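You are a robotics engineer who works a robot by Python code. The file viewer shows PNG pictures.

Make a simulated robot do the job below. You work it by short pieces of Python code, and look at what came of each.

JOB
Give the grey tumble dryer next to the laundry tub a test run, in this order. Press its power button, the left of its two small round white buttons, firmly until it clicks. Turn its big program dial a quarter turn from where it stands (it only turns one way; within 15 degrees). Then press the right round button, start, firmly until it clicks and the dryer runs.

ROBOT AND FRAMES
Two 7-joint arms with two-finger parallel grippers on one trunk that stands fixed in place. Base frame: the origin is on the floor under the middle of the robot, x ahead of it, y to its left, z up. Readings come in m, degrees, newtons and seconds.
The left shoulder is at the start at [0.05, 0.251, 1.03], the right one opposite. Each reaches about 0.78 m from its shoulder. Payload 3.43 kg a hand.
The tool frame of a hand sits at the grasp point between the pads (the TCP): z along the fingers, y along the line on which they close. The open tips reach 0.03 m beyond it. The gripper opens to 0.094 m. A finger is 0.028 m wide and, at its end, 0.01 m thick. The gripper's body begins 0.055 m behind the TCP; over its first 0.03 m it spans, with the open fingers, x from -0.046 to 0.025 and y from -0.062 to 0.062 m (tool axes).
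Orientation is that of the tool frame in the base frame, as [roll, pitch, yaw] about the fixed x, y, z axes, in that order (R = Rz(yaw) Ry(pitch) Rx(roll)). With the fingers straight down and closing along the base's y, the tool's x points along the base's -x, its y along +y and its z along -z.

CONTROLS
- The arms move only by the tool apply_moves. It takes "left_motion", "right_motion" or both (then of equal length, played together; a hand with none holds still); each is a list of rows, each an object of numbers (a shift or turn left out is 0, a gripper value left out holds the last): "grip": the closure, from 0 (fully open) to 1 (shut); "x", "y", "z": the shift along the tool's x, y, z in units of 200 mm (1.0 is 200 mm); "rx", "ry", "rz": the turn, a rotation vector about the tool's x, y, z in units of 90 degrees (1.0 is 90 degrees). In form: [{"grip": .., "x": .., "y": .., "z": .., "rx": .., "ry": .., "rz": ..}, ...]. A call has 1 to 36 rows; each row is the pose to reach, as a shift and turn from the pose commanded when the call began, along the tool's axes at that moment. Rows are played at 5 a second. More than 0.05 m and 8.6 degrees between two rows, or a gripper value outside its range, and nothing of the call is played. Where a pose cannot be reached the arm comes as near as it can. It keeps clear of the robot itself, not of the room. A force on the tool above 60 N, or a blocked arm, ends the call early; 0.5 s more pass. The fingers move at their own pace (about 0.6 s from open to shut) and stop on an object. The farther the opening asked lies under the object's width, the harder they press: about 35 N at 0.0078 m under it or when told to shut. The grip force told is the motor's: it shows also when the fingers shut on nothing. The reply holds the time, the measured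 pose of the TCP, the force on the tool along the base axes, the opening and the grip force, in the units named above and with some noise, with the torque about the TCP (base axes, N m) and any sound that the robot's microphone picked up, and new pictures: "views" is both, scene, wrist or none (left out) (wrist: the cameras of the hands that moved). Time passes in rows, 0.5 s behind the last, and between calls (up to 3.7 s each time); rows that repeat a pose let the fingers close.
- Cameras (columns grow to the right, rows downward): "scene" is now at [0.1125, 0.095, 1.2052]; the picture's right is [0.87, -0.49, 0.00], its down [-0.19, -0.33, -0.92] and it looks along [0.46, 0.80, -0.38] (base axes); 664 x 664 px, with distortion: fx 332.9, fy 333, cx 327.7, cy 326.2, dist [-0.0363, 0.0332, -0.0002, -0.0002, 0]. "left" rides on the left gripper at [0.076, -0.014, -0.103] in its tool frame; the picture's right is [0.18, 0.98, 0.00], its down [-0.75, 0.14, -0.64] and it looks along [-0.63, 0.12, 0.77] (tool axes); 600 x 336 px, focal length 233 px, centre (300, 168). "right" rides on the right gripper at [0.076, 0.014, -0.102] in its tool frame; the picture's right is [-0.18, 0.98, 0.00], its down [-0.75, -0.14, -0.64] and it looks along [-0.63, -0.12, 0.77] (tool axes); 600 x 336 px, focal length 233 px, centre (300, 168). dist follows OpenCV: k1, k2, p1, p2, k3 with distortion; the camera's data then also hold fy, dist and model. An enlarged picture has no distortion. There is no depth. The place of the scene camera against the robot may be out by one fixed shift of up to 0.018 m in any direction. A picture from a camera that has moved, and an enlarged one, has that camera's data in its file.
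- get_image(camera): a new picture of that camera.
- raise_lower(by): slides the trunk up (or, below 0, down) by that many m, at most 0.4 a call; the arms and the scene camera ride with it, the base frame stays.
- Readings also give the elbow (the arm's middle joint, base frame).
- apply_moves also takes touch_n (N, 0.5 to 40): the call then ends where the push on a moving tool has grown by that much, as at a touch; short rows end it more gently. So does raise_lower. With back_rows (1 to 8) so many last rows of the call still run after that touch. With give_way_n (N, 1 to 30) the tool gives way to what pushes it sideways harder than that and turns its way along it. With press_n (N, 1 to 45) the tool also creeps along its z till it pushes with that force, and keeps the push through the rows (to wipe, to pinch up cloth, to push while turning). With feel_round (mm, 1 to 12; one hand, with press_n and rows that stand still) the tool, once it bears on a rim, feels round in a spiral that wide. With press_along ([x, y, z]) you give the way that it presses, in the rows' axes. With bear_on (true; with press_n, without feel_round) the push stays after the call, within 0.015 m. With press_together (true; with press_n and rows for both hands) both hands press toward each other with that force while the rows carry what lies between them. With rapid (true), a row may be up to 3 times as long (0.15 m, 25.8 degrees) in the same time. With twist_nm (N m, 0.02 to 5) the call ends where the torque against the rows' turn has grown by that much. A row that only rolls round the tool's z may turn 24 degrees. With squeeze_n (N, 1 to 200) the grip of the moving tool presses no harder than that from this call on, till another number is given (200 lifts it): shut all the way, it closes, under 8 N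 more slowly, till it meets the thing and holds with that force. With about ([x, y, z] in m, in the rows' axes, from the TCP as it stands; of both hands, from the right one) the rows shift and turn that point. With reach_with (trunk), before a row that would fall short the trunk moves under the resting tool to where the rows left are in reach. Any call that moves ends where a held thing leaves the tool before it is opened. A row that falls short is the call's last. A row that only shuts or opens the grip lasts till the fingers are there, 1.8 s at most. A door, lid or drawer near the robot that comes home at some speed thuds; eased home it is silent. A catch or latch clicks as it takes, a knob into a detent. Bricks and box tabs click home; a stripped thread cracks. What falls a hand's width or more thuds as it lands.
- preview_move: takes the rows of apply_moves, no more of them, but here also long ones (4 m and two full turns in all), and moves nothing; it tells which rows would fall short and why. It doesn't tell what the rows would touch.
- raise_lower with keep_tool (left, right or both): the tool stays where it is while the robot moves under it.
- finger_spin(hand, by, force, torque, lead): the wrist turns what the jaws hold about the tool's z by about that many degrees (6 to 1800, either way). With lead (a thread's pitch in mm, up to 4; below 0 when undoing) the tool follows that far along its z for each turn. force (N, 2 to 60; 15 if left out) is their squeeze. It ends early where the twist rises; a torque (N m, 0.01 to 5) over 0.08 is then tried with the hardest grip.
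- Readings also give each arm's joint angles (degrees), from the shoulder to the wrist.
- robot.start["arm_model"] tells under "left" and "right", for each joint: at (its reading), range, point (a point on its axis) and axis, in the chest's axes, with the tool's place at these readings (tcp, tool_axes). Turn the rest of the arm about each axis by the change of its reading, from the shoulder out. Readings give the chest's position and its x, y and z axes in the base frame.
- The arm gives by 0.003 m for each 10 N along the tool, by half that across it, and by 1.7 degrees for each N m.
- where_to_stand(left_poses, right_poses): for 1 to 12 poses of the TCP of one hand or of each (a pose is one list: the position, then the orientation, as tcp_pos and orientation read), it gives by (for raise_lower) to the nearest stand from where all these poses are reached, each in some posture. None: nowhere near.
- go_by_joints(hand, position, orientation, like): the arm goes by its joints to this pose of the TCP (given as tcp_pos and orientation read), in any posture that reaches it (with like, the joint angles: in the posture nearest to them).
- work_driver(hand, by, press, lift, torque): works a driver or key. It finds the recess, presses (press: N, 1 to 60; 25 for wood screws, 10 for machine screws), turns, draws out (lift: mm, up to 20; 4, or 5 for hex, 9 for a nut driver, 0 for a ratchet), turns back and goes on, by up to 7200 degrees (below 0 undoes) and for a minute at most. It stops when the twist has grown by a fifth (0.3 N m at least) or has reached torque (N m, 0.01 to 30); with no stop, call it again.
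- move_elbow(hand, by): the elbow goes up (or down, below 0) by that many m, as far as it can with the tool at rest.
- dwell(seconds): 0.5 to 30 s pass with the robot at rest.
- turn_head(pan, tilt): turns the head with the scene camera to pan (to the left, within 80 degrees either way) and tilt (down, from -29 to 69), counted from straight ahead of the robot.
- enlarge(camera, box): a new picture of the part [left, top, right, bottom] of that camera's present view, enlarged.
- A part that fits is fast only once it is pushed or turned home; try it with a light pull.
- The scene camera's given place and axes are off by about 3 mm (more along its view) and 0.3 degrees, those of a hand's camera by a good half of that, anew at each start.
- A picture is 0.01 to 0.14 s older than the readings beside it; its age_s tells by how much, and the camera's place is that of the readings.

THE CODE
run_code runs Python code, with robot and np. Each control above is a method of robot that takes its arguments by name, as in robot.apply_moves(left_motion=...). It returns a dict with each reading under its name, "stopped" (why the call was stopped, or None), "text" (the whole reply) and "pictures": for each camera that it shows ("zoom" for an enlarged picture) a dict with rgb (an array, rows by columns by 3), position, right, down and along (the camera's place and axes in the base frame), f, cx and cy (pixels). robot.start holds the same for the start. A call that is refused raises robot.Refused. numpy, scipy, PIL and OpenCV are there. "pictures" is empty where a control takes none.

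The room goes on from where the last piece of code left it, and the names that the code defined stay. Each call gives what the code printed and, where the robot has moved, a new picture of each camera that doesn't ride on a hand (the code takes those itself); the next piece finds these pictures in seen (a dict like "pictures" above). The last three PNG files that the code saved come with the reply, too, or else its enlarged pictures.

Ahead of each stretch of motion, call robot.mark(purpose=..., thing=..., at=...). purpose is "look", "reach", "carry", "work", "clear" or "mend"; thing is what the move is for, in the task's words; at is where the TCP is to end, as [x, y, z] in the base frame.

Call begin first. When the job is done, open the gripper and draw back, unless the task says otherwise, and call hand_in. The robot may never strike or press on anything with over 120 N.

Request:
begin()

```text
The code runs in /workdir/runs/start0.
time_s: 0.0
left_tcp_pos: [0.1605, 0.582, 0.9474]
left_orientation: [179.9, 0.1, 180.0]
left_wrist_force: [0.2, -0.6, 0.9]
left_moment: [0.04, -0.04, -0.03]
left_finger_gap: 0.0941
left_finger_force: 0.1
left_joint angles: [114.0, 12.7, 79.9, 111.0, 66.7, 85.6, 55.0]
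left_elbow: [0.3084, 0.3369, 1.1507]
right_tcp_pos: [0.3389, 0.0418, 0.9688]
right_orientation: [-179.9, -0.1, -179.9]
right_wrist_force: [0.1, 0.8, -0.4]
right_moment: [0.0, 0.01, 0.0]
right_finger_gap: 0.094
right_finger_force: 0.0
right_joint angles: [112.1, 3.0, -88.0, 93.5, -67.9, 91.7, -88.8]
right_elbow: [0.327, -0.2477, 1.1437]
trunk travel left (down, up): [-0.246, 0.186]
chest position: [-0.0, -0.0007, 1.0294]
chest axes: [[1.0, 0.0, 0.0], [0.0, 1.0, 0.0], [0.0, 0.0, 1.0]]
head pan, tilt: [60.3, 22.5]
at 0 s; pictures: scene
```

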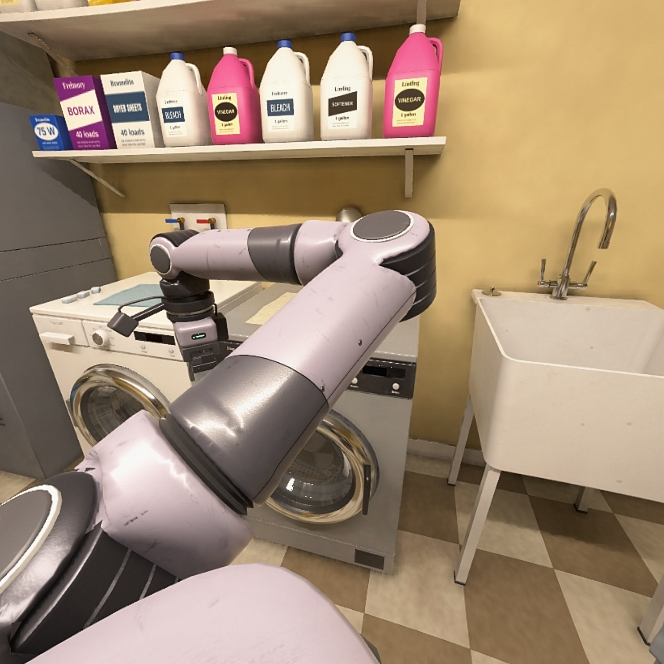

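```python
from PIL import Image
import json
print(robot.start.keys())
print(robot.start['text'])
print(robot.start['arm_model'])
def save(p,name,scale=1):
    im=Image.fromarray(p['rgb'])
    if scale!=1: im=im.resize((int(im.width*scale),int(im.height*scale)),Image.LANCZOS)
    im.save(name)
def info(p):
    print({k:v for k,v in p.items() if k!='rgb'})
r=robot.get_image(camera='left'); pl=r['pictures']['left']; save(pl,'l.png',2); info(pl)
r=robot.get_image(camera='right'); pr=r['pictures']['right']; save(pr,'r.png',2); info(pr)
r=robot.enlarge(camera='scene',box=[300,310,440,450]); pz=r['pictures']['zoom']; save(pz,'z.png'); info(pz)
info(robot.start['pictures']['scene'])
```

```text
dict_keys(['stopped', 'text', 'time_s', 'left_tcp_pos', 'left_orientation', 'left_wrist_force', 'left_moment', 'left_finger_gap', 'left_finger_force', 'left_joint angles', 'left_elbow', 'right_tcp_pos', 'right_orientation', 'right_wrist_force', 'right_moment', 'right_finger_gap', 'right_finger_force', 'right_joint angles', 'right_elbow', 'trunk travel left (down, up)', 'chest position', 'chest axes', 'head pan, tilt', 'pictures', 'arm_model'])
time_s: 0.0
left_tcp_pos: [0.1605, 0.582, 0.9474]
left_orientation: [179.9, 0.1, 180.0]
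left_wrist_force: [0.2, -0.6, 0.9]
left_moment: [0.04, -0.04, -0.03]
left_finger_gap: 0.0941
left_finger_force: 0.1
left_joint angles: [114.0, 12.7, 79.9, 111.0, 66.7, 85.6, 55.0]
left_elbow: [0.3084, 0.3369, 1.1507]
right_tcp_pos: [0.3389, 0.0418, 0.9688]
right_orientation: [-179.9, -0.1, -179.9]
right_wrist_force: [0.1, 0.8, -0.4]
right_moment: [0.0, 0.01, 0.0]
right_finger_gap: 0.094
right_finger_force: 0.0
right_joint angles: [112.1, 3.0, -88.0, 93.5, -67.9, 91.7, -88.8]
right_elbow: [0.327, -0.2477, 1.1437]
trunk travel left (down, up): [-0.246, 0.186]
chest position: [-0.0, -0.0007, 1.0294]
chest axes: [[1.0, 0.0, 0.0], [0.0, 1.0, 0.0], [0.0, 0.0, 1.0]]
head pan, tilt: [60.3, 22.5]
{'left': {'at': [114.02, 12.75, 79.89, 111.02, 66.7, 85.63, 55.02], 'range': [[-66.0, 170.0], [-23.0, 147.0], [-147.0, 147.0], [2.0, 144.0], [-164.0, 164.0], [-115.0, 115.0], [-172.0, 172.0]], 'point': [[0.05, 0.1867, 0.0], [0.05, 0.2511, 0.0], [0.1295, 0.2708, 0.0355], [0.3097, 0.336, 0.1196], [0.2717, 0.4223, 0.1206], [0.1598, 0.5824, 0.1058], [0.1599, 0.5825, 0.0508]], 'axis': [[0.0, -1.0, 0.0], [-0.4071, 0.0, 0.9134], [-0.8909, -0.2207, -0.3971], [-0.3654, -0.1712, 0.915], [0.5715, -0.8171, 0.0754], [-0.8194, -0.5733, -0.0021], [-0.0013, -0.0018, 1.0]], 'slides': [False, False, False, False, False, False, False], 'tcp': [0.1601, 0.5827, -0.0842], 'tool_axes': [[-1.0, 0.0001, -0.0013], [0.0001, 1.0, 0.0018], [0.0013, 0.0018, -1.0]]}, 'right': {'at': [112.05, 3.0, -88.01, 93.46, -67.87, 91.65, -88.82], 'range': [[-66.0, 170.0], [-23.0, 147.0], [-147.0, 147.0], [2.0, 144.0], [-164.0, 164.0], [-115.0, 115.0], [-172.0, 172.0]], 'point': [[0.05, -0.1867, 0.0], [0.05, -0.2511, 0.0], [0.1326, -0.2558, 0.0335], [0.3262, -0.2468, 0.1126], [0.3428, -0.1545, 0.1229], [0.3388, 0.0412, 0.1286], [0.3389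, 0.0412, 0.0736]], 'axis': [[0.0, -1.0, 0.0], [0.3755, 0.0, -0.9268], [0.9256, -0.0524, 0.375], [-0.3769, -0.0346, 0.9256], [-0.0204, 0.9994, 0.0291], [-0.9998, -0.0204, -0.0009], [0.0009, 0.0003, -1.0]], 'slides': [False, False, False, False, False, False, False], 'tcp': [0.339, 0.0413, -0.0614], 'tool_axes': [[-1.0, 0.0003, -0.0009], [0.0003, 1.0, 0.0003], [0.0009, 0.0003, -1.0]]}}
{'position': array([0.0835, 0.5672, 1.049 ]), 'right': array([-0.1841,  0.9829,  0.0011]), 'down': array([0.7521, 0.1402, 0.644 ]), 'along': array([ 0.6329,  0.1195, -0.765 ]), 'f': 233.0, 'cx': 300.0, 'cy': 168.0, 'age_s': 0.018}
{'position': array([0.2638, 0.0537, 1.0707]), 'right': array([0.1851, 0.9828, 0.0012]), 'down': array([ 0.7529, -0.1425,  0.6425]), 'along': array([ 0.6316, -0.118 , -0.7663]), 'f': 233.0, 'cx': 300.0, 'cy': 168.0, 'age_s': 0.044}
{'position': array([0.1125, 0.095 , 1.2052]), 'right': array([ 0.8689, -0.4949,  0.    ]), 'down': array([-0.1894, -0.3325, -0.9239]), 'along': array([ 0.4573,  0.8028, -0.3826]), 'f': 1568.1, 'cx': 130.9, 'cy': 76.5, 'age_s': 0.045}
{'position': array([0.1125, 0.095 , 1.2052]), 'right': array([ 0.8689, -0.4949,  0.    ]), 'down': array([-0.1894, -0.3325, -0.9239]), 'along': array([ 0.4573,  0.8028, -0.3826]), 'f': 332.9, 'cx': 327.7, 'cy': 326.2, 'fy': 333.0, 'dist': array([-0.0363,  0.0332, -0.0002, -0.0002,  0.    ]), 'model': 'radial', 'age_s': 0.045}
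at 0 s; pictures: l.png, r.png, z.png
```

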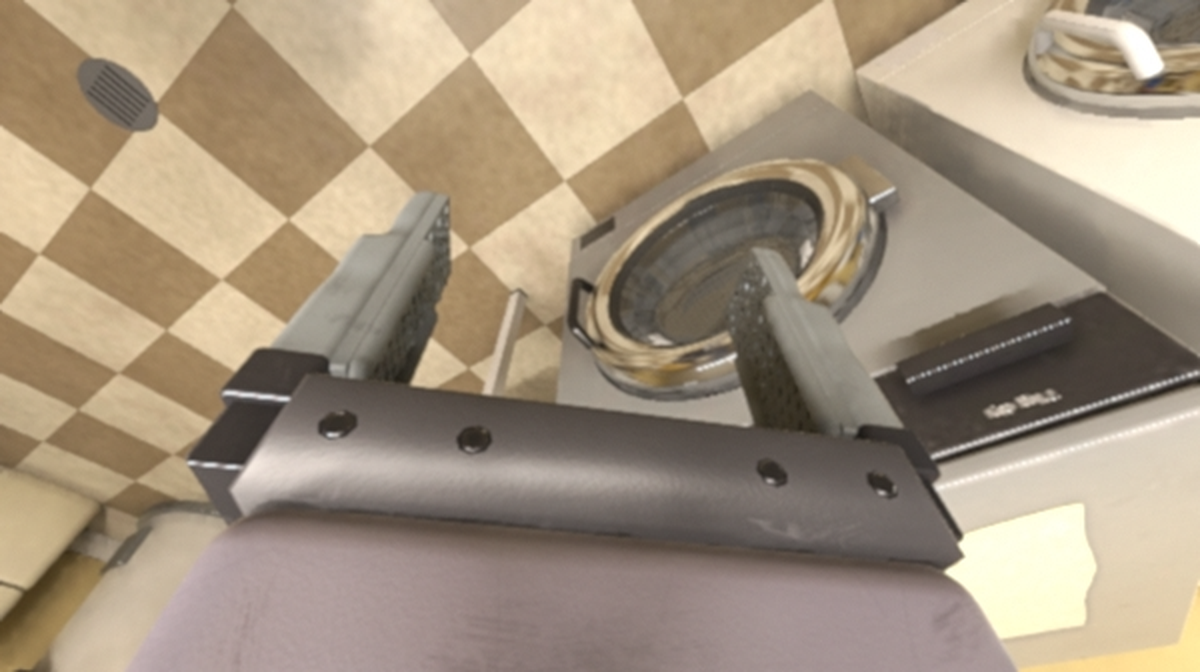

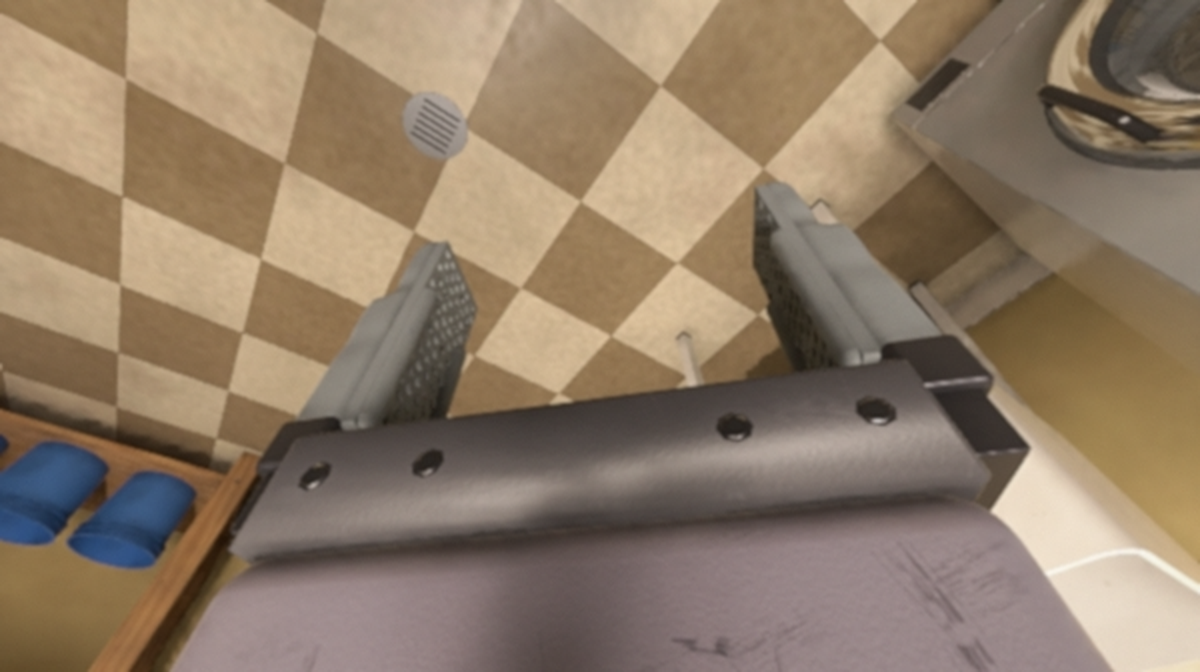

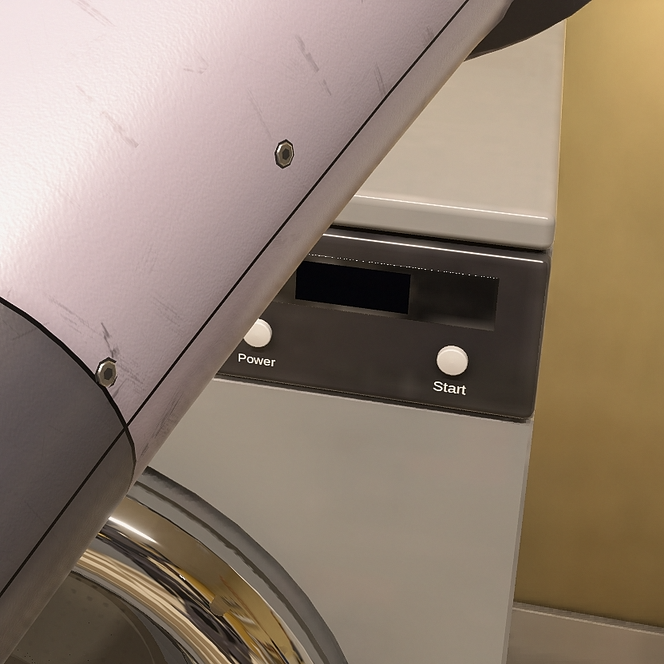

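```python
import cv2
from scipy.spatial.transform import Rotation as Rot
np.set_printoptions(precision=4,suppress=True)
def ray(p,u,v):
    if 'dist' in p and p.get('dist') is not None:
        K=np.array([[p['f'],0,p['cx']],[0,p.get('fy',p['f']),p['cy']],[0,0,1]])
        x,y=cv2.undistortPoints(np.array([[[u,v]]],float),K,np.array(p['dist'])).ravel()
    else:
        x=(u-p['cx'])/p['f']; y=(v-p['cy'])/p['f']
    d=np.array(p['right'])*x+np.array(p['down'])*y+np.array(p['along'])
    return np.array(p['position']),d/np.linalg.norm(d)
def hit(p,u,v,p0,n):
    o,d=ray(p,u,v); p0=np.array(p0,float);n=np.array(n,float)
    return o+d*np.dot(p0-o,n)/np.dot(d,n)
def proj(p,X):
    d=np.array(X)-p['position']; x=d@p['right'];y=d@p['down'];z=d@p['along']
    if 'dist' in p and p.get('dist') is not None:
        K=np.array([[p['f'],0,p['cx']],[0,p.get('fy',p['f']),p['cy']],[0,0,1]])
        return cv2.projectPoints(np.array([[x,y,z]]),np.zeros(3),np.zeros(3),K,np.array(p['dist']))[0].ravel()
    return np.array([p['cx']+p['f']*x/z,p['cy']+p['f']*y/z])
def tri(rays):
    A=np.zeros((3,3));b=np.zeros(3)
    for o,d in rays:
        M=np.eye(3)-np.outer(d,d);A+=M;b+=M@o
    X=np.linalg.solve(A,b)
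    return X,[np.linalg.norm(np.cross(X-o,d)) for o,d in rays]
ps=robot.start['pictures']['scene']
Z=[0,0,1];O=[0,0,0]
print(hit(ps,393,573,O,Z),hit(ps,250,538,O,Z))
print(hit(pl,286,119.5,O,Z),hit(pl,405,45,O,Z),hit(pr,446.5,57.5,O,Z))
print(tri([ray(ps,393,573),ray(pl,286,119.5),ray(pr,446.5,57.5)]))
r=robot.enlarge(camera='scene',box=[160,270,300,410]); pz2=r['pictures']['zoom']; save(pz2,'z2.png')
r=robot.enlarge(camera='scene',box=[230,420,430,620]); pz3=r['pictures']['zoom']; save(pz3,'z3.png')
r=robot.enlarge(camera='left',box=[400,100,600,300]); pz4=r['pictures']['zoom']; save(pz4,'z4.png')
```

```text
[0.6596 0.6061 0.    ] [0.2741 0.9664 0.    ]
[0.6522 0.6037 0.    ] [0.2287 1.0311 0.    ] [0.6549 0.6215 0.    ]
(array([0.6454, 0.6025, 0.0227]), [np.float64(0.007175328308778382), np.float64(0.004896441204796308), np.float64(0.006099338487512995)])
at 0 s; pictures: z2.png, z3.png, z4.png
```

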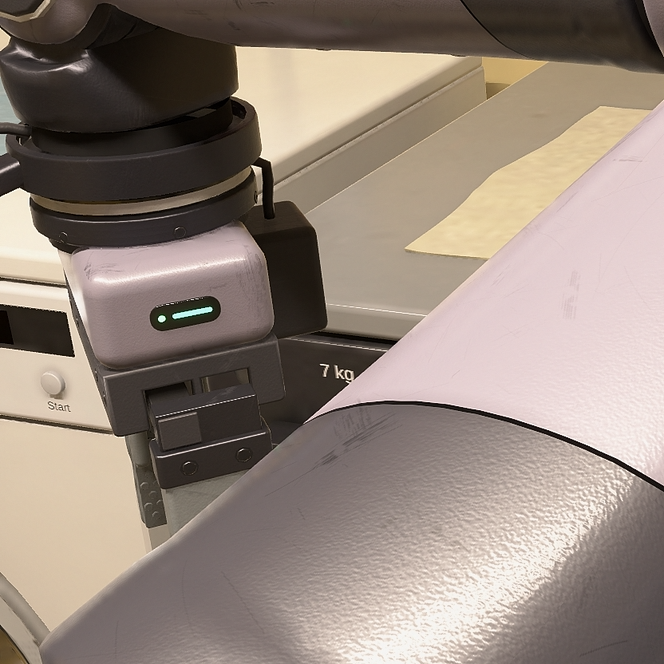

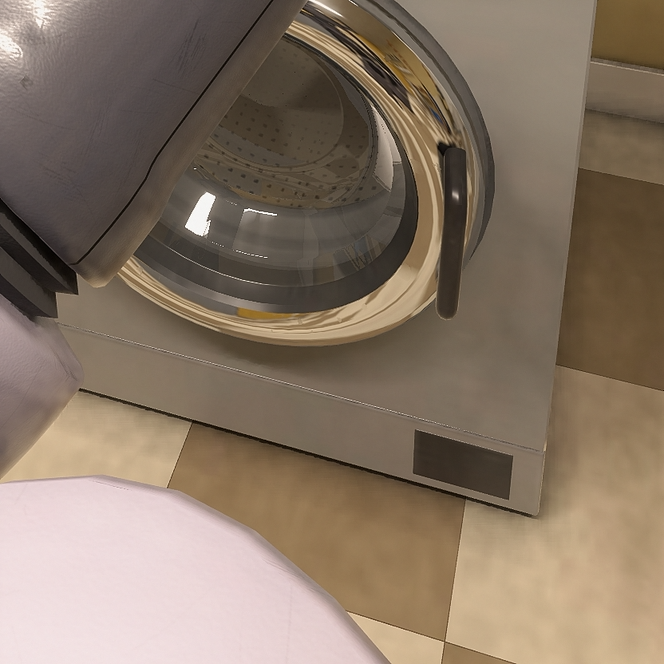

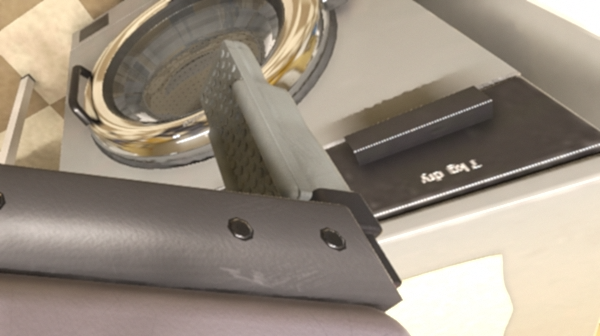

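```python
a=hit(pz3,538,516,O,Z);b=hit(pz3,80,391,O,Z);print(a,b,np.degrees(np.arctan2(*(b-a)[[1,0]])))
# tile lines
t1=hit(pz3,466,500,O,Z);t2=hit(pz3,445,641,O,Z);print(t1,t2,np.degrees(np.arctan2(*(t1-t2)[[1,0]])))
# top edge direction
for (u1,v1,u2,v2) in [(355,196,552,219),(326,234,545,262),(215,391,528,422)]:
    e1=hit(pz,u1,v1,[0,0,.85],Z);e2=hit(pz,u2,v2,[0,0,.85],Z);print(e1,e2,np.degrees(np.arctan2(*(e1-e2)[[1,0]])))
e1=hit(pl,940/2,487/2,[0,0,.85],Z);e2=hit(pl,1195/2,404/2,[0,0,.85],Z);print(e1,e2,np.degrees(np.arctan2(*(e2-e1)[[1,0]])))
yaw=np.radians(45.5); nin=np.array([np.cos(yaw),np.sin(yaw),0]); lft=np.array([-np.sin(yaw),np.cos(yaw),0])
for off in [0,-0.02]:
  P0=a+nin*off
  print('off',off)
  for nm,(u,v) in dict(power=(257,332),start=(452,360),tr=(552,219),pb=(530,420)).items():
    X=hit(pz,u,v,P0,nin);print(nm,X,(X-a)@lft)
  X=hit(pz2,325,371,P0,nin);print('7',X,(X-a)@lft)
  X=hit(pz4,477,166,P0,nin);print('7',X,(X-a)@lft)
print(tri([ray(pz2,325,371),ray(pz4,477,166)]))
X=tri([ray(pz2,325,371),ray(pz4,477,166)])[0];print((X-a)@nin,(X-a)@lft)
```

```text
[0.6531 0.6031 0.    ] [0.2882 0.9618 0.    ] 135.49841594830036
[0.5984 0.6519 0.    ] [0.5078 0.5619 0.    ] 44.76449207206068
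[0.5571 0.6491 0.85  ] [0.6252 0.582  0.85  ] 135.39578397567416
[0.5207 0.6239 0.85  ] [0.5922 0.5519 0.85  ] 134.8240469403596
[0.4039 0.5388 0.85  ] [0.4977 0.4611 0.85  ] 140.35745910925795
[0.3494 0.8832 0.85  ] [0.2343 0.9818 0.85  ] 139.41109492855995
off 0
power [0.5436 0.7107 0.7421] 0.15357310973568356
start [0.6195 0.6361 0.7415] 0.04712048824722904
tr [0.6503 0.6059 0.8326] 0.003985442323936608
pb [0.6508 0.6054 0.7109] 0.0033502631613917216
7 [0.2849 0.9649 0.7891] 0.5162846750646655
7 [0.2847 0.9652 0.8022] 0.5166376023346987
off -0.02
power [0.532  0.6941 0.7546] 0.15022602186349734
start [0.6059 0.6215 0.754 ] 0.04664536139370952
tr [0.6358 0.5921 0.8427] 0.004674046045558601
pb [0.6362 0.5916 0.7242] 0.004056003236907034
7 [0.2803 0.9415 0.8003] 0.5031520745195257
7 [0.2752 0.9464 0.8138] 0.5102601209348453
(array([0.289 , 0.9764, 0.7893]), [np.float64(0.005628012423668013), np.float64(0.005628012423668227)])
0.011039434898263471 0.5213576804251322
at 0 s; pictures: none, as the robot has not moved
```

```python
from scipy.optimize import least_squares
AM=robot.start['arm_model']['left']
chest=np.array(robot.start['chest position'])
def fk(q,chest=chest,AM=AM):
    R=np.eye(3);t=np.zeros(3);pts=[]
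    for i in range(7):
        p=np.array(AM['point'][i]);ax=np.array(AM['axis'][i]);ax/=np.linalg.norm(ax)
        pts.append(R@p+t+chest)
        Ri=Rot.from_rotvec(ax*np.radians(q[i]-AM['at'][i])).as_matrix()
        t=t+R@(p-Ri@p);R=R@Ri
    T=np.array(AM['tool_axes']).T
    return R@np.array(AM['tcp'])+t+chest,R@T,np.array(pts)
q0=np.array(robot.start['left_joint angles'])
print(fk(q0))
lo,hi=np.array(AM['range']).T
def ik(P,R,qs,w=1e-4,chest=chest,fix=None):
    def f(q):
        p,r,_=fk(q,chest)
        e=[p-P,0.3*Rot.from_matrix(r@R.T).as_rotvec(),w*np.radians(q-qs)]
        if fix: e.append([np.radians(q[fix[0]]-fix[1])*0.1])
        return np.concatenate(e)
    s=least_squares(f,np.clip(qs,lo+1,hi-1),bounds=(lo,hi))
    return s.x,np.linalg.norm(s.fun[:6])
yaw=np.radians(45.2); nin=np.array([np.cos(yaw),np.sin(yaw),0]); lft=np.array([-np.sin(yaw),np.cos(yaw),0]); up=np.array([0,0,1.])
def Rtool(roll=0,pitch=0):
    # roll 0: camera below (x down), y = left
    R=np.stack([-up,lft,nin],1)
    return Rot.from_rotvec(lft*np.radians(pitch)).as_matrix()@R@Rot.from_euler('z',roll,degrees=True).as_matrix()
print(np.linalg.det(Rtool()))
Ppow=np.array([0.538,0.703,0.748])
Ppre=Ppow-nin*0.13
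rng=np.random.default_rng(0)
sols=[]
for k in range(60):
    qs=rng.uniform(lo,hi) if k else q0
    q,e=ik(Ppre,Rtool(0),qs)
    if e<1e-3: sols.append(q); 
    if k==0: print('near',q,e,fk(q)[2][3])
sols=sorted(sols,key=lambda q:q[2])
for q in sols: print(q.round(0),fk(q)[2][3])
```

```text
(array([0.1604, 0.5821, 0.9453]), array([[-1.    ,  0.0016,  0.0006],
       [ 0.0016,  1.    ,  0.0026],
       [-0.0006,  0.0026, -1.    ]]), array([[0.05  , 0.186 , 1.0294],
       [0.05  , 0.2504, 1.0294],
       [0.1295, 0.27  , 1.0649],
       [0.3098, 0.3351, 1.1489],
       [0.2719, 0.4214, 1.15  ],
       [0.1602, 0.5816, 1.1353],
       [0.1603, 0.5818, 1.0803]]))
1.0
near [112.2425  37.7839 147.     100.6161 164.      78.327   20.6998] 0.11223683039099933 [0.2679 0.4413 1.1004]
[  85.   66. -146.   89.  160.   81.  -28.] [0.1791 0.5177 1.0006]
[  85.   66. -146.   89.  -20.  -81.  152.] [0.1789 0.5178 1.0006]
[  84.   66. -145.   89.  -20.  -81.  152.] [0.1773 0.5185 0.9996]
[  82.   68. -141.   89.  -21.  -80.  150.] [0.1711 0.5209 0.9957]
[  80.   68. -139.   89.  -22.  -80.  150.] [0.1684 0.5218 0.994 ]
[  56.   73. -106.   89.  -30.  -76.  141.] [0.1322 0.5302 0.967 ]
[  55.   74. -105.   89.  -30.  -75.  141.] [0.1316 0.5303 0.9664]
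[  52.   74. -101.   89.  149.   75.  -40.] [0.1278 0.5306 0.9631]
[ 47.  74. -95.  89. 148.  74. -42.] [0.1228 0.5308 0.9586]
[ 33.  74. -78.  89. 145.  72. -45.] [0.1096 0.5305 0.9461]
[ 32.  74. -76.  89. -35. -72. 135.] [0.1084 0.5304 0.9448]
[ 24.  73. -65.  89. -37. -70. 132.] [0.0999 0.5292 0.936 ]
[ 22.  73. -63.  89. -37. -70. 132.] [0.0983 0.5289 0.9343]
[ 15.  71. -54.  89. -39. -68. 130.] [0.0901 0.5269 0.925 ]
[  7.  69. -43.  89. 139.  66. -53.] [0.0796 0.523  0.9121]
[  7.  69. -42.  89. 138.  66. -54.] [0.0789 0.5227 0.9111]
[-10.  48.  -4.  89. 125.  48. -72.] [0.0351 0.4699 0.828 ]
[ -7.  27.  17.  89. 118.  30. -90.] [0.0376 0.3896 0.7659]
[ -6.  25.  18.  89. -63. -28.  89.] [0.0394 0.3834 0.7626]
[ -6.  23.  20.  89. -63. -26.  87.] [0.0421 0.3753 0.7587]
[ -0.  13.  31.  89. -60. -15.  70.] [0.0662 0.3255 0.7412]
[  3.   8.  37.  89. -51. -10.  54.] [0.0821 0.3022 0.7374]
[   4.    6.   38.   89.  135.    9. -133.] [0.0873 0.2956 0.737 ]
[  5.   6.  39.  89. -43.  -9.  45.] [0.0887 0.2938 0.7369]
[  7.   3.  43.  89. -18.  -6.  15.] [0.1026 0.278  0.7371]
[  11.   -0.   48.   89. -161.    6.  153.] [0.1177 0.263  0.7392]
[  12.   -2.   51.   89. -144.    8.  134.] [0.1266 0.2551 0.7412]
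[ 13.  -3.  51.  89.  40.  -8. -52.] [0.13   0.2523 0.7421]
[  16.   -5.   56.   89. -128.   11.  113.] [0.1434 0.2419 0.7463]
[ 17.  -6.  57.  89.  55. -12. -72.] [0.1491 0.2379 0.7484]
[ 31. -12.  75.  89.  63. -26. -97.] [0.208  0.2087 0.7799]
[  35.  -13.   80.   89.   63.  -29. -101.] [0.2228 0.2048 0.7906]
[  37.  -13.   83.   89.   62.  -31. -103.] [0.2303 0.2034 0.7965]
[  38.  -13.   84.   89.   62.  -32. -103.] [0.2328 0.2031 0.7985]
[  47.  -13.   95.   89.   59.  -40. -111.] [0.2644 0.2026 0.8277]
[  76.   -0.  133.   89. -138.   65.   43.] [0.3351 0.2643 0.943 ]
[  85.   11.  147.   89.   32.  -74. -149.] [0.3377 0.3174 0.988 ]
[  85.   11.  147.   89.   32.  -74. -149.] [0.3377 0.3174 0.988 ]
at 0 s; pictures: none, as the robot has not moved
```

```python
def RofO(o): return Rot.from_euler('xyz',o,degrees=True).as_matrix()
def OofR(R): return Rot.from_matrix(R).as_euler('xyz',degrees=True)
def row(P0,R0,P,R,grip=None):
    d=R0.T@(np.array(P)-P0)/0.2; rv=np.degrees(Rot.from_matrix(R0.T@R).as_rotvec())/90
    o=dict(x=float(d[0]),y=float(d[1]),z=float(d[2]),rx=float(rv[0]),ry=float(rv[1]),rz=float(rv[2]))
    if grip is not None:o['grip']=float(grip)
    return o
Pc=np.array(robot.start['left_tcp_pos']);Rc=RofO(robot.start['left_orientation'])
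def interp(P0,R0,P1,R1,s):
    rv=Rot.from_matrix(R0.T@R1).as_rotvec()
    return P0+(P1-P0)*s,R0@Rot.from_rotvec(rv*s).as_matrix()
for roll in [0,45,90,-45]:
    rows=[row(Pc,Rc,*interp(Pc,Rc,Ppre,Rtool(roll),s)) for s in np.linspace(0,1,19)[1:]]
    print(roll,robot.preview_move(left_motion=rows)['text'])
for qt in [[-7,27,17,89,118,30,-90],[-10,48,-4,89,125,48,-72],[-6,25,18,89,-63,-28,89],[31,-12,75,89,63,-26,-97],[47,-13,95,89,59,-40,-111],[-7,27,17,89,118,30,0]]:
    print(qt)
    for s in np.linspace(0,1,7):
        p,R,pts=fk(q0+(np.array(qt)-q0)*s); print('  ',p,round((p+0.03*R[:,2]-a)@nin,3),R[:,2],pts[3])
```

```text
0 left hand would fall short: row 14, 15, 16, 17, 18 (row 14: joint 3, 5 at its end (1 is at the shoulder); short by 0.012 m and 3.0 degrees; another posture of the arm reaches the last pose; with reach_with the robot looks for a place from which the rows are in reach)
45 left hand would fall short: row 12, 13, 14, 15, 16, 17, 18 (row 12: joint 5 at its end (1 is at the shoulder); short by 0.009 m and 3.0 degrees; another posture of the arm reaches the last pose; with reach_with the robot looks for a place from which the rows are in reach)
90 every row is in reach
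-45 left hand would fall short: row 17, 18 (row 17: joint 1, 3 at its end (1 is at the shoulder); short by 0.019 m and 6.0 degrees; another posture of the arm reaches the last pose; with reach_with the robot looks for a place from which the rows are in reach)
[-7, 27, 17, 89, 118, 30, -90]
   [0.1604 0.5821 0.9453] -0.362 [ 0.0006  0.0026 -1.    ] [0.3098 0.3351 1.1489]
   [0.1233 0.654  0.9829] -0.337 [-0.3627  0.3763 -0.8525] [0.3313 0.3459 1.0553]
   [0.1395 0.704  1.0479] -0.288 [-0.5655  0.6841 -0.4607] [0.3204 0.3561 0.961 ]
   [0.2207 0.7248 1.0902] -0.21 [-0.4727  0.8812  0.0004] [0.2788 0.3656 0.8766]
   [0.3388 0.714  1.0601] -0.125 [-0.1069  0.9463  0.3051] [0.212  0.3744 0.8119]
   [0.4345 0.6744 0.9378] -0.077 [0.3598 0.8826 0.3025] [0.1281 0.3828 0.7738]
   [0.4451 0.6127 0.7485] -0.11 [ 0.7     0.7141 -0.0017] [0.0371 0.3908 0.7666]
[-10, 48, -4, 89, 125, 48, -72]
   [0.1604 0.5821 0.9453] -0.362 [ 0.0006  0.0026 -1.    ] [0.3098 0.3351 1.1489]
   [0.104  0.6556 0.9979] -0.349 [-0.3678  0.3749 -0.851 ] [0.3253 0.3626 1.0536]
   [0.1125 0.6997 1.0899] -0.311 [-0.605   0.673  -0.4256] [0.306  0.388  0.9625]
   [0.2068 0.7098 1.1555] -0.232 [-0.5199  0.8487  0.0969] [0.2572 0.4114 0.8876]
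   [0.3503 0.6899 1.1256] -0.135 [-0.1146  0.892   0.4373] [0.188  0.4329 0.838 ]
   [0.4592 0.6513 0.9749] -0.076 [0.3962 0.8273 0.3981] [0.1099 0.4526 0.8185]
   [0.4476 0.609  0.7479] -0.111 [0.7133 0.7009 0.0003] [0.035  0.4707 0.8288]
[-6, 25, 18, 89, -63, -28, 89]
   [0.1604 0.5821 0.9453] -0.362 [ 0.0006  0.0026 -1.    ] [0.3098 0.3351 1.1489]
   [0.0466 0.6198 1.0305] -0.428 [-0.7745  0.1992 -0.6004] [0.3318 0.3443 1.0561]
   [0.0756 0.6326 1.1836] -0.399 [-0.9133  0.3133  0.2604] [0.3219 0.3529 0.9621]
   [0.2475 0.625  1.2526] -0.27 [-0.3421  0.3635  0.8665] [0.2816 0.3609 0.8774]
   [0.4367 0.6125 1.1544] -0.128 [0.4013 0.4225 0.8127] [0.2159 0.3683 0.8114]
   [0.5125 0.6075 0.945 ] -0.068 [0.7623 0.5458 0.3477] [0.1325 0.3752 0.7714]
   [0.4498 0.6065 0.7485] -0.111 [0.7109 0.7033 0.0017] [0.0411 0.3818 0.7618]
[31, -12, 75, 89, 63, -26, -97]
   [0.1604 0.5821 0.9453] -0.362 [ 0.0006  0.0026 -1.    ] [0.3098 0.3351 1.1489]
   [0.1483 0.6418 0.9549] -0.329 [-0.3841  0.3411 -0.858 ] [0.3361 0.3143 1.0846]
   [0.1748 0.6926 0.9787] -0.271 [-0.5457  0.6602 -0.5161] [0.3448 0.2931 1.0146]
   [0.2422 0.7217 0.9866] -0.195 [-0.426   0.8938 -0.1399] [0.335  0.2718 0.9441]
   [0.332  0.7193 0.953 ] -0.124 [-0.0813  0.9904  0.1115] [0.3071 0.2503 0.8783]
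   [0.4115 0.6808 0.8688] -0.088 [0.3499 0.9244 0.1518] [0.2632 0.2288 0.8219]
   [0.4479 0.6075 0.7465] -0.112 [ 0.7118  0.7024 -0.0024] [0.2064 0.2075 0.7791]
[47, -13, 95, 89, 59, -40, -111]
   [0.1604 0.5821 0.9453] -0.362 [ 0.0006  0.0026 -1.    ] [0.3098 0.3351 1.1489]
   [0.154  0.6413 0.9426] -0.325 [-0.3543  0.3266 -0.8763] [0.3336 0.3136 1.0967]
   [0.1815 0.6941 0.9529] -0.264 [-0.4953  0.648  -0.5787] [0.3452 0.2917 1.0398]
   [0.2448 0.7261 0.9518] -0.189 [-0.3778  0.8924 -0.2466] [0.3437 0.2696 0.9812]
   [0.3283 0.7256 0.9189] -0.122 [-0.0555  0.9984 -0.0092] [0.3291 0.2473 0.9242]
   [0.4047 0.6866 0.8476] -0.089 [0.3505 0.9341 0.0673] [0.302  0.2251 0.8719]
   [0.4464 0.6108 0.7485] -0.11 [0.707  0.7073 0.0005] [0.2642 0.2029 0.8273]
[-7, 27, 17, 89, 118, 30, 0]
   [0.1604 0.5821 0.9453] -0.362 [ 0.0006  0.0026 -1.    ] [0.3098 0.3351 1.1489]
   [0.1233 0.654  0.9829] -0.337 [-0.3627  0.3763 -0.8525] [0.3313 0.3459 1.0553]
   [0.1395 0.704  1.0479] -0.288 [-0.5655  0.6841 -0.4607] [0.3204 0.3561 0.961 ]
   [0.2207 0.7248 1.0901] -0.21 [-0.4727  0.8812  0.0004] [0.2788 0.3656 0.8766]
   [0.3387 0.714  1.0601] -0.125 [-0.1069  0.9463  0.3051] [0.212  0.3744 0.8119]
   [0.4345 0.6744 0.9378] -0.077 [0.3598 0.8826 0.3025] [0.1281 0.3828 0.7738]
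   [0.445  0.6128 0.7485] -0.11 [ 0.7     0.7141 -0.0017] [0.0371 0.3908 0.7666]
at 0 s; pictures: scene
```

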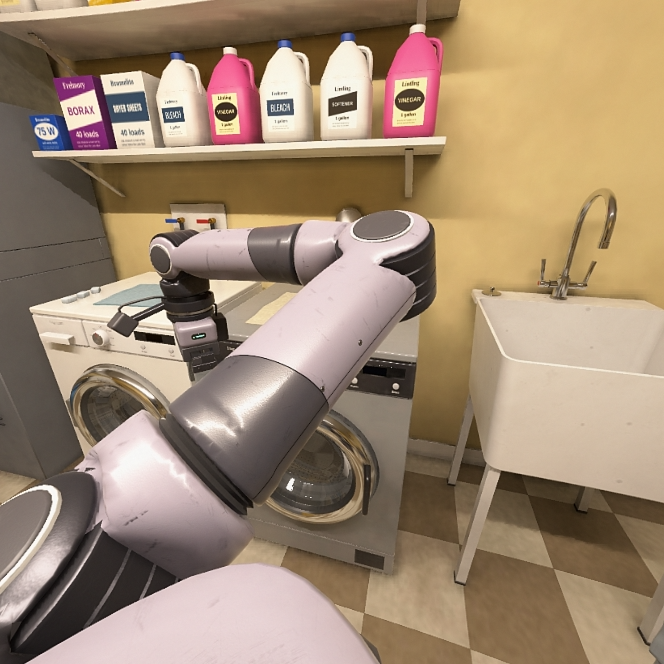

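```python
Pstart=np.array([0.613,0.629,0.748]);Pdial=a+lft*0.30+up*0.77-nin*0.02
def chain(q,way):
    P,R,_=fk(q)
    for nm,P1,R1 in way:
        for s in np.linspace(0,1,9)[1:]:
            q,e=ik(*interp(P,R,P1,R1,s),q,w=1e-3)
        P,R=P1,R1
        print('  ',nm,q.round(0),round(e,4),fk(q)[2][3])
    return q
R0=Rtool(0)
way=[('pow',Ppow-nin*.03,R0),('back',Ppow-nin*.09,R0),('pre',Pdial-nin*.08,R0),('dial',Pdial-nin*.02,R0),('turn',Pdial-nin*.02,Rtool(90)),('back',Pdial-nin*.08,Rtool(90)),('pre',Pstart-nin*.08,R0),('start',Pstart-nin*.03,R0)]
for qs in [[31,-12,75,89,63,-26,-97],[17,-6,57,89,55,-12,-72],[11,0,48,89,19,-6,-27]]:
    q,e=ik(Ppre,R0,np.array(qs,float));print(q.round(0),e)
    for s in np.linspace(0,1,9):
        p,R,pts=fk(q0+(q-q0)*s); print('     ',p,round((p+0.03*R[:,2]-a)@nin,3),R[:,2],pts[3])
    chain(q,way)
```

```text
[ 31. -12.  75.  89.  63. -26. -97.] 9.406545172904485e-09
      [0.1604 0.5821 0.9453] -0.362 [ 0.0006  0.0026 -1.    ] [0.3098 0.3351 1.1489]
      [0.1482 0.6271 0.95  ] -0.34 [-0.3034  0.2544 -0.9183] [0.331  0.3197 1.1015]
      [0.1558 0.6691 0.9665] -0.303 [-0.4987  0.5053 -0.7042] [0.3426 0.3041 1.0502]
      [0.1875 0.7024 0.9829] -0.254 [-0.5428  0.7265 -0.4214] [0.3441 0.2883 0.9972]
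      [0.241  0.722  0.9862] -0.196 [-0.4292  0.8917 -0.1436] [0.3351 0.2725 0.9446]
      [0.3074 0.7241 0.966 ] -0.141 [-0.1876  0.9802  0.0635] [0.316  0.2566 0.8946]
      [0.3732 0.7062 0.9173] -0.101 [0.126  0.9794 0.1578] [0.2875 0.2406 0.8492]
      [0.4238 0.6679 0.8419] -0.087 [0.4441 0.8866 0.1291] [0.2507 0.2247 0.8103]
      [0.4464 0.6108 0.748 ] -0.11 [ 0.7046  0.7096 -0.    ] [0.2073 0.2089 0.7794]
   pow [  40.    6.   73.   60.   79.  -19. -117.] 0.0 [0.242  0.3019 0.807 ]
   back [  35.   -5.   75.   79.   66.  -23. -102.] 0.0 [0.2241 0.2431 0.7873]
   pre [ 29.  10.  83.  78.  60. -38. -86.] 0.0 [0.191  0.3235 0.777 ]
   dial [ 34.  21.  80.  59.  66. -32. -97.] 0.0 [0.2049 0.3744 0.8067]
   turn [  13.   29.   50.   60.   90.  -11. -172.] 0.0026 [0.1183 0.4101 0.787 ]
   back [   5.   19.   57.   78.   68.  -15. -152.] 0.0 [0.0861 0.3623 0.7553]
   pre [  42.  -11.   72.   70.   91.  -14. -135.] 0.0 [0.2524 0.2137 0.8134]
   start [  51.   -1.   80.   52.  100.  -19. -155.] 0.0 [0.2832 0.264  0.844 ]
[ 17.  -6.  57.  89.  55. -12. -72.] 1.148046584851238e-09
      [0.1604 0.5821 0.9453] -0.362 [ 0.0006  0.0026 -1.    ] [0.3098 0.3351 1.1489]
      [0.137  0.6255 0.958 ] -0.35 [-0.3445  0.2461 -0.906 ] [0.332  0.3233 1.0935]
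      [0.1367 0.6649 0.9865] -0.322 [-0.5786  0.4845 -0.6561] [0.3419 0.3115 1.034 ]
      [0.1662 0.6958 1.0159] -0.276 [-0.6439  0.6934 -0.3235] [0.3388 0.2995 0.9733]
      [0.2235 0.7138 1.0293] -0.217 [-0.5261  0.8504  0.0012] [0.3226 0.2873 0.9142]
      [0.2979 0.7156 1.0124] -0.156 [-0.2568  0.9379  0.2331] [0.294  0.2751 0.8597]
      [0.3726 0.6992 0.9575] -0.107 [0.0956 0.9446 0.314 ] [0.2542 0.2627 0.8124]
      [0.4278 0.6639 0.8659] -0.088 [0.4438 0.8669 0.2271] [0.2051 0.2503 0.7747]
      [0.4464 0.6108 0.748 ] -0.11 [ 0.7046  0.7096 -0.    ] [0.1491 0.2379 0.7484]
   pow [ 22.  19.  38.  60.  66.   4. -65.] 0.0 [0.1676 0.3567 0.7768]
   back [ 20.   2.  53.  79.  56.  -8. -71.] 0.0 [0.1617 0.2779 0.7542]
   pre [  9.  16.  62.  78.  68. -19. -68.] 0.0 [0.105  0.3518 0.7544]
   dial [ 19.  26.  59.  59.  84. -17. -88.] 0.0 [0.1433 0.3965 0.7867]
   turn [  13.   29.   50.   60.   90.  -11. -172.] 0.0026 [0.118  0.4104 0.787 ]
   back [   5.   19.   57.   78.   68.  -15. -152.] 0.0 [0.0861 0.3623 0.7553]
   pre [  42.  -11.   72.   70.   91.  -14. -135.] 0.0 [0.2523 0.2137 0.8134]
   start [  51.   -1.   80.   52.  100.  -19. -155.] 0.0 [0.2832 0.2641 0.844 ]
[ 11.  -0.  48.  89.  19.  -6. -27.] 6.084604339166028e-09
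      [0.1604 0.5821 0.9453] -0.362 [ 0.0006  0.0026 -1.    ] [0.3098 0.3351 1.1489]
      [0.1194 0.6184 0.9652] -0.37 [-0.4208  0.2061 -0.8835] [0.332  0.3265 1.0896]
      [0.1074 0.6514 1.0088] -0.357 [-0.7115  0.4092 -0.5712] [0.3405 0.3179 1.0262]
      [0.135  0.6773 1.0562] -0.317 [-0.7913  0.5908 -0.1577] [0.3346 0.309  0.962 ]
      [0.2006 0.6922 1.0836] -0.254 [-0.6403  0.7316  0.2341] [0.3143 0.3001 0.9004]
      [0.2896 0.6935 1.0705] -0.181 [-0.3059  0.8173  0.4883] [0.2806 0.291  0.8446]
      [0.378  0.6799 1.006 ] -0.119 [0.1109 0.8404 0.5304] [0.235  0.2818 0.7975]
      [0.4381 0.6517 0.893 ] -0.09 [0.4852 0.8016 0.3493] [0.1797 0.2724 0.7617]
      [0.4464 0.6108 0.748 ] -0.11 [ 0.7046  0.7096 -0.    ] [0.1177 0.263  0.7392]
   pow [ 24.  16.  42.  60.  21.   2. -25.] 0.0 [0.1764 0.3473 0.7772]
   back [ 16.   6.  47.  79.  19.  -4. -27.] 0.0 [0.1421 0.2947 0.7492]
   pre [ -5.  26.  46.  78.  37.  -4. -15.] 0.0 [0.0417 0.395  0.7687]
   dial [  4.  38.  35.  59.  40.   3. -12.] 0.0 [0.0806 0.4436 0.8042]
   turn [  5.  37.  37.  59.  -5.   3. -61.] 0.0 [0.0867 0.4373 0.7998]
   back [ -7.  28.  43.  78.  -4.  -3. -60.] 0.0 [0.0329 0.4035 0.774 ]
   pre [ 30.  -4.  49.  70.  14.   3. -39.] 0.0 [0.2087 0.2458 0.7769]
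   start [ 36.   6.  47.  52.  15.   9. -37.] 0.0 [0.2358 0.2962 0.8006]
at 0 s; pictures: none, as the robot has not moved
```

```python
q,e=ik(Ppre,R0,np.array([22,-8,63,89,60,-17,-85.]));print(q,e)
robot.mark(purpose='reach',thing='power button',at=[float(v) for v in Ppre])
r=robot.go_by_joints(hand='left',position=[float(v) for v in Ppre],orientation=[float(v) for v in OofR(R0)],like=[float(v) for v in q])
print(r['text']); last=r
pl1=robot.get_image(camera='left')['pictures']['left'];save(pl1,'l.png',2);info(pl1)
ps1=robot.enlarge(camera='scene',box=[260,300,420,460])['pictures']['zoom'];save(ps1,'z.png');info(ps1)
```

```text
[ 22.1807  -8.3806  63.5868  88.9288  60.8845 -16.9686 -84.0974] 6.469291227037511e-10
solution.py:74: UserWarning: Gimbal lock detected. Setting third angle to zero since it is not possible to uniquely determine all angles.
time_s: 3.8
left_tcp_pos: [0.4459, 0.6117, 0.7474]
left_orientation: [-3.1, 89.8, 42.2]
left_wrist_force: [0.5, -0.7, -0.6]
left_moment: [0.01, -0.01, -0.02]
left_finger_gap: 0.0941
left_finger_force: 0.1
left_joint angles: [23.3, -9.0, 65.2, 88.5, 63.8, -18.1, -88.4]
left_elbow: [0.1744, 0.2223, 0.7624]
right_tcp_pos: [0.3389, 0.0418, 0.9688]
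right_orientation: [-179.9, 0.0, -179.9]
right_wrist_force: [0.6, 0.6, -0.7]
right_moment: [0.01, -0.02, 0.02]
right_finger_gap: 0.094
right_finger_force: 0.1
right_joint angles: [112.0, 3.0, -88.1, 93.5, -67.9, 91.6, -88.8]
right_elbow: [0.327, -0.2477, 1.1437]
trunk travel left (down, up): [-0.246, 0.186]
chest position: [-0.001, -0.0011, 1.03]
chest axes: [[1.0, 0.0, 0.0], [0.0, 1.0, 0.0], [0.0, 0.0, 1.0]]
head pan, tilt: [60.3, 22.5]
{'position': array([0.384 , 0.5271, 0.6717]), 'right': array([-0.6962,  0.6938, -0.1844]), 'down': array([-0.5555, -0.3579,  0.7506]), 'along': array([0.4548, 0.6249, 0.6345]), 'f': 233.0, 'cx': 300.0, 'cy': 168.0, 'age_s': 0.036}
{'position': array([0.1125, 0.095 , 1.2059]), 'right': array([ 0.8689, -0.4949,  0.    ]), 'down': array([-0.1894, -0.3325, -0.9239]), 'along': array([ 0.4572,  0.8028, -0.3826]), 'f': 1372.8, 'cx': 280.7, 'cy': 108.1, 'age_s': 0.03}
at 4 s; pictures: scene, l.png, z.png
```

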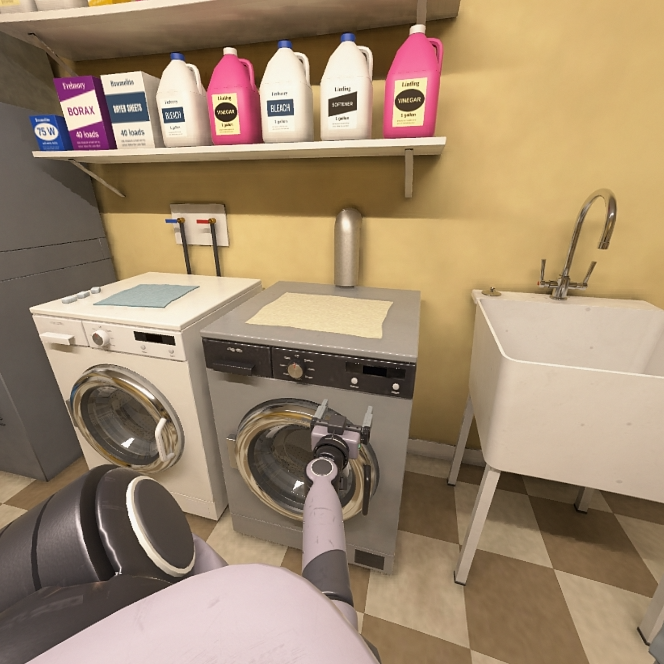

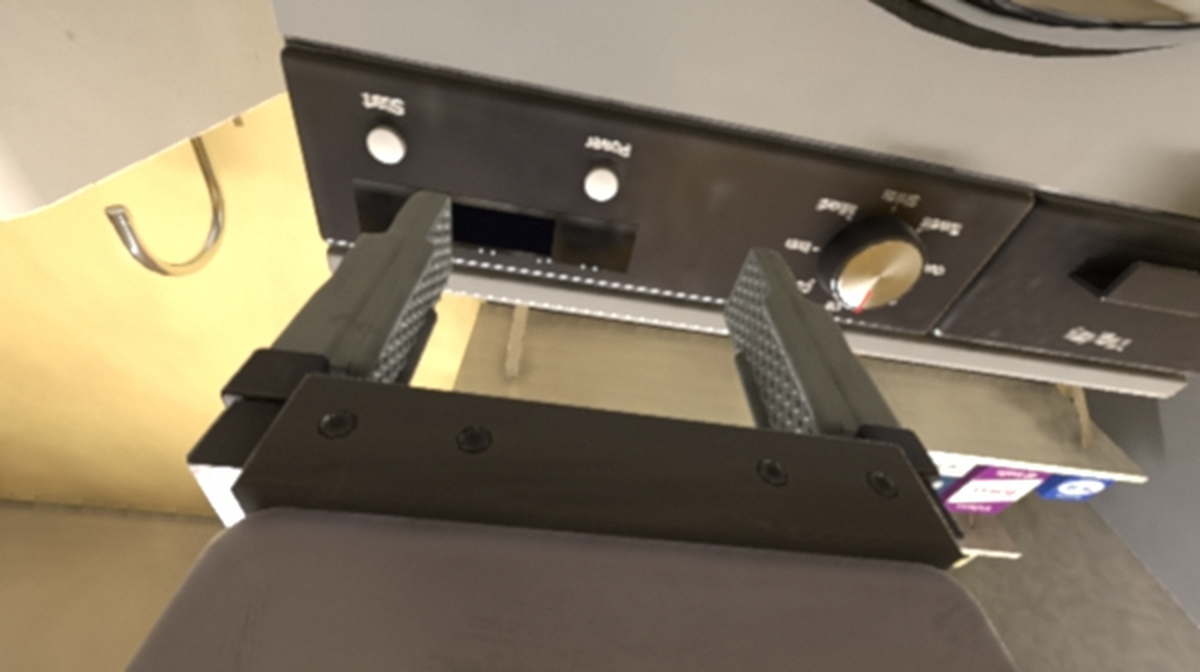

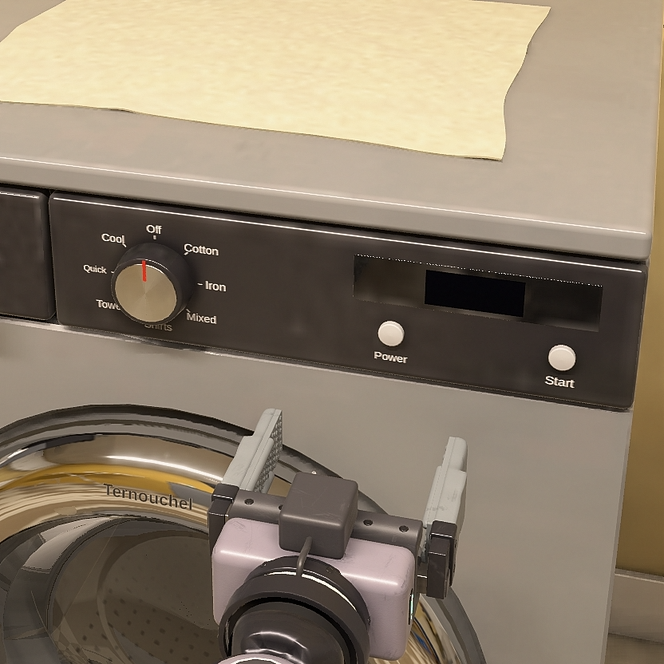

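```python
import warnings; warnings.filterwarnings('ignore')
pd=robot.enlarge(camera='scene',box=[270,345,322,397])['pictures']['zoom'];save(pd,'d.png');info(pd)
pb=robot.enlarge(camera='left',box=[170,30,330,120])['pictures']['zoom'];save(pb,'b.png',2);info(pb)
pld=robot.enlarge(camera='left',box=[365,85,505,164])['pictures']['zoom'];save(pld,'ld.png',2);info(pld)
def dc(X): X=np.array(X)-a; return np.array([X@nin,X@lft,X[2]])
Pm=np.array(last['left_tcp_pos']);Rm=RofO(last['left_orientation'])
for sy in (1,-1):
    for x in(-0.007,0,0.007):
        X=Pm+Rm@np.array([x,sy*0.047,0.03]); print(sy,x,proj(ps1,X),proj(pl1,X)*2)
for nm,s,l in [('pow',(390.5,334),(601,185)),('start',(562,358),(385,146)),('dial',(144.5,291),(879,274))]:
    X,e=tri([ray(ps1,*s),ray(pl1,l[0]/2,l[1]/2)]);print(nm,X,dc(X),e)
```

```text
{'position': array([0.1125, 0.095 , 1.2059]), 'right': array([ 0.8689, -0.4949,  0.    ]), 'down': array([-0.1894, -0.3325, -0.9239]), 'along': array([ 0.4572,  0.8028, -0.3826]), 'f': 4243.0, 'cx': 736.6, 'cy': -240.2, 'age_s': 0.03}
{'position': array([0.384 , 0.5271, 0.6717]), 'right': array([-0.6962,  0.6938, -0.1844]), 'down': array([-0.5555, -0.3579,  0.7506]), 'along': array([0.4548, 0.6249, 0.6345]), 'f': 870.0, 'cx': 486.7, 'cy': 515.2, 'age_s': 0.036}
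{'position': array([0.384 , 0.5271, 0.6717]), 'right': array([-0.6962,  0.6938, -0.1844]), 'down': array([-0.5555, -0.3579,  0.7506]), 'along': array([0.4548, 0.6249, 0.6345]), 'f': 991.2, 'cx': -274.2, 'cy': 353.0, 'age_s': 0.036}
1 -0.007 [274.2801 401.6645] [734.2067 292.4586]
1 0 [274.3157 412.0065] [741.7912 275.6429]
1 0.007 [274.351  422.2772] [749.8139 257.8555]
-1 -0.007 [439.0573 427.3487] [458.7813 247.8385]
-1 0 [438.5071 437.9067] [458.6198 228.4238]
-1 0.007 [437.9609 448.3898] [458.4483 207.8009]
pow [0.526  0.6901 0.7581] [-0.0278  0.1516  0.7581] [np.float64(0.0022434181025924155), np.float64(0.0022434181025923474)]
start [0.6    0.6202 0.7586] [-0.0252  0.0498  0.7586] [np.float64(0.003933419842885295), np.float64(0.003933419842885206)]
dial [0.4098 0.7871 0.7727] [-0.0409  0.3023  0.7727] [np.float64(0.0009810097662006827), np.float64(0.0009810097662006905)]
at 4 s; pictures: d.png, b.png, ld.png
```

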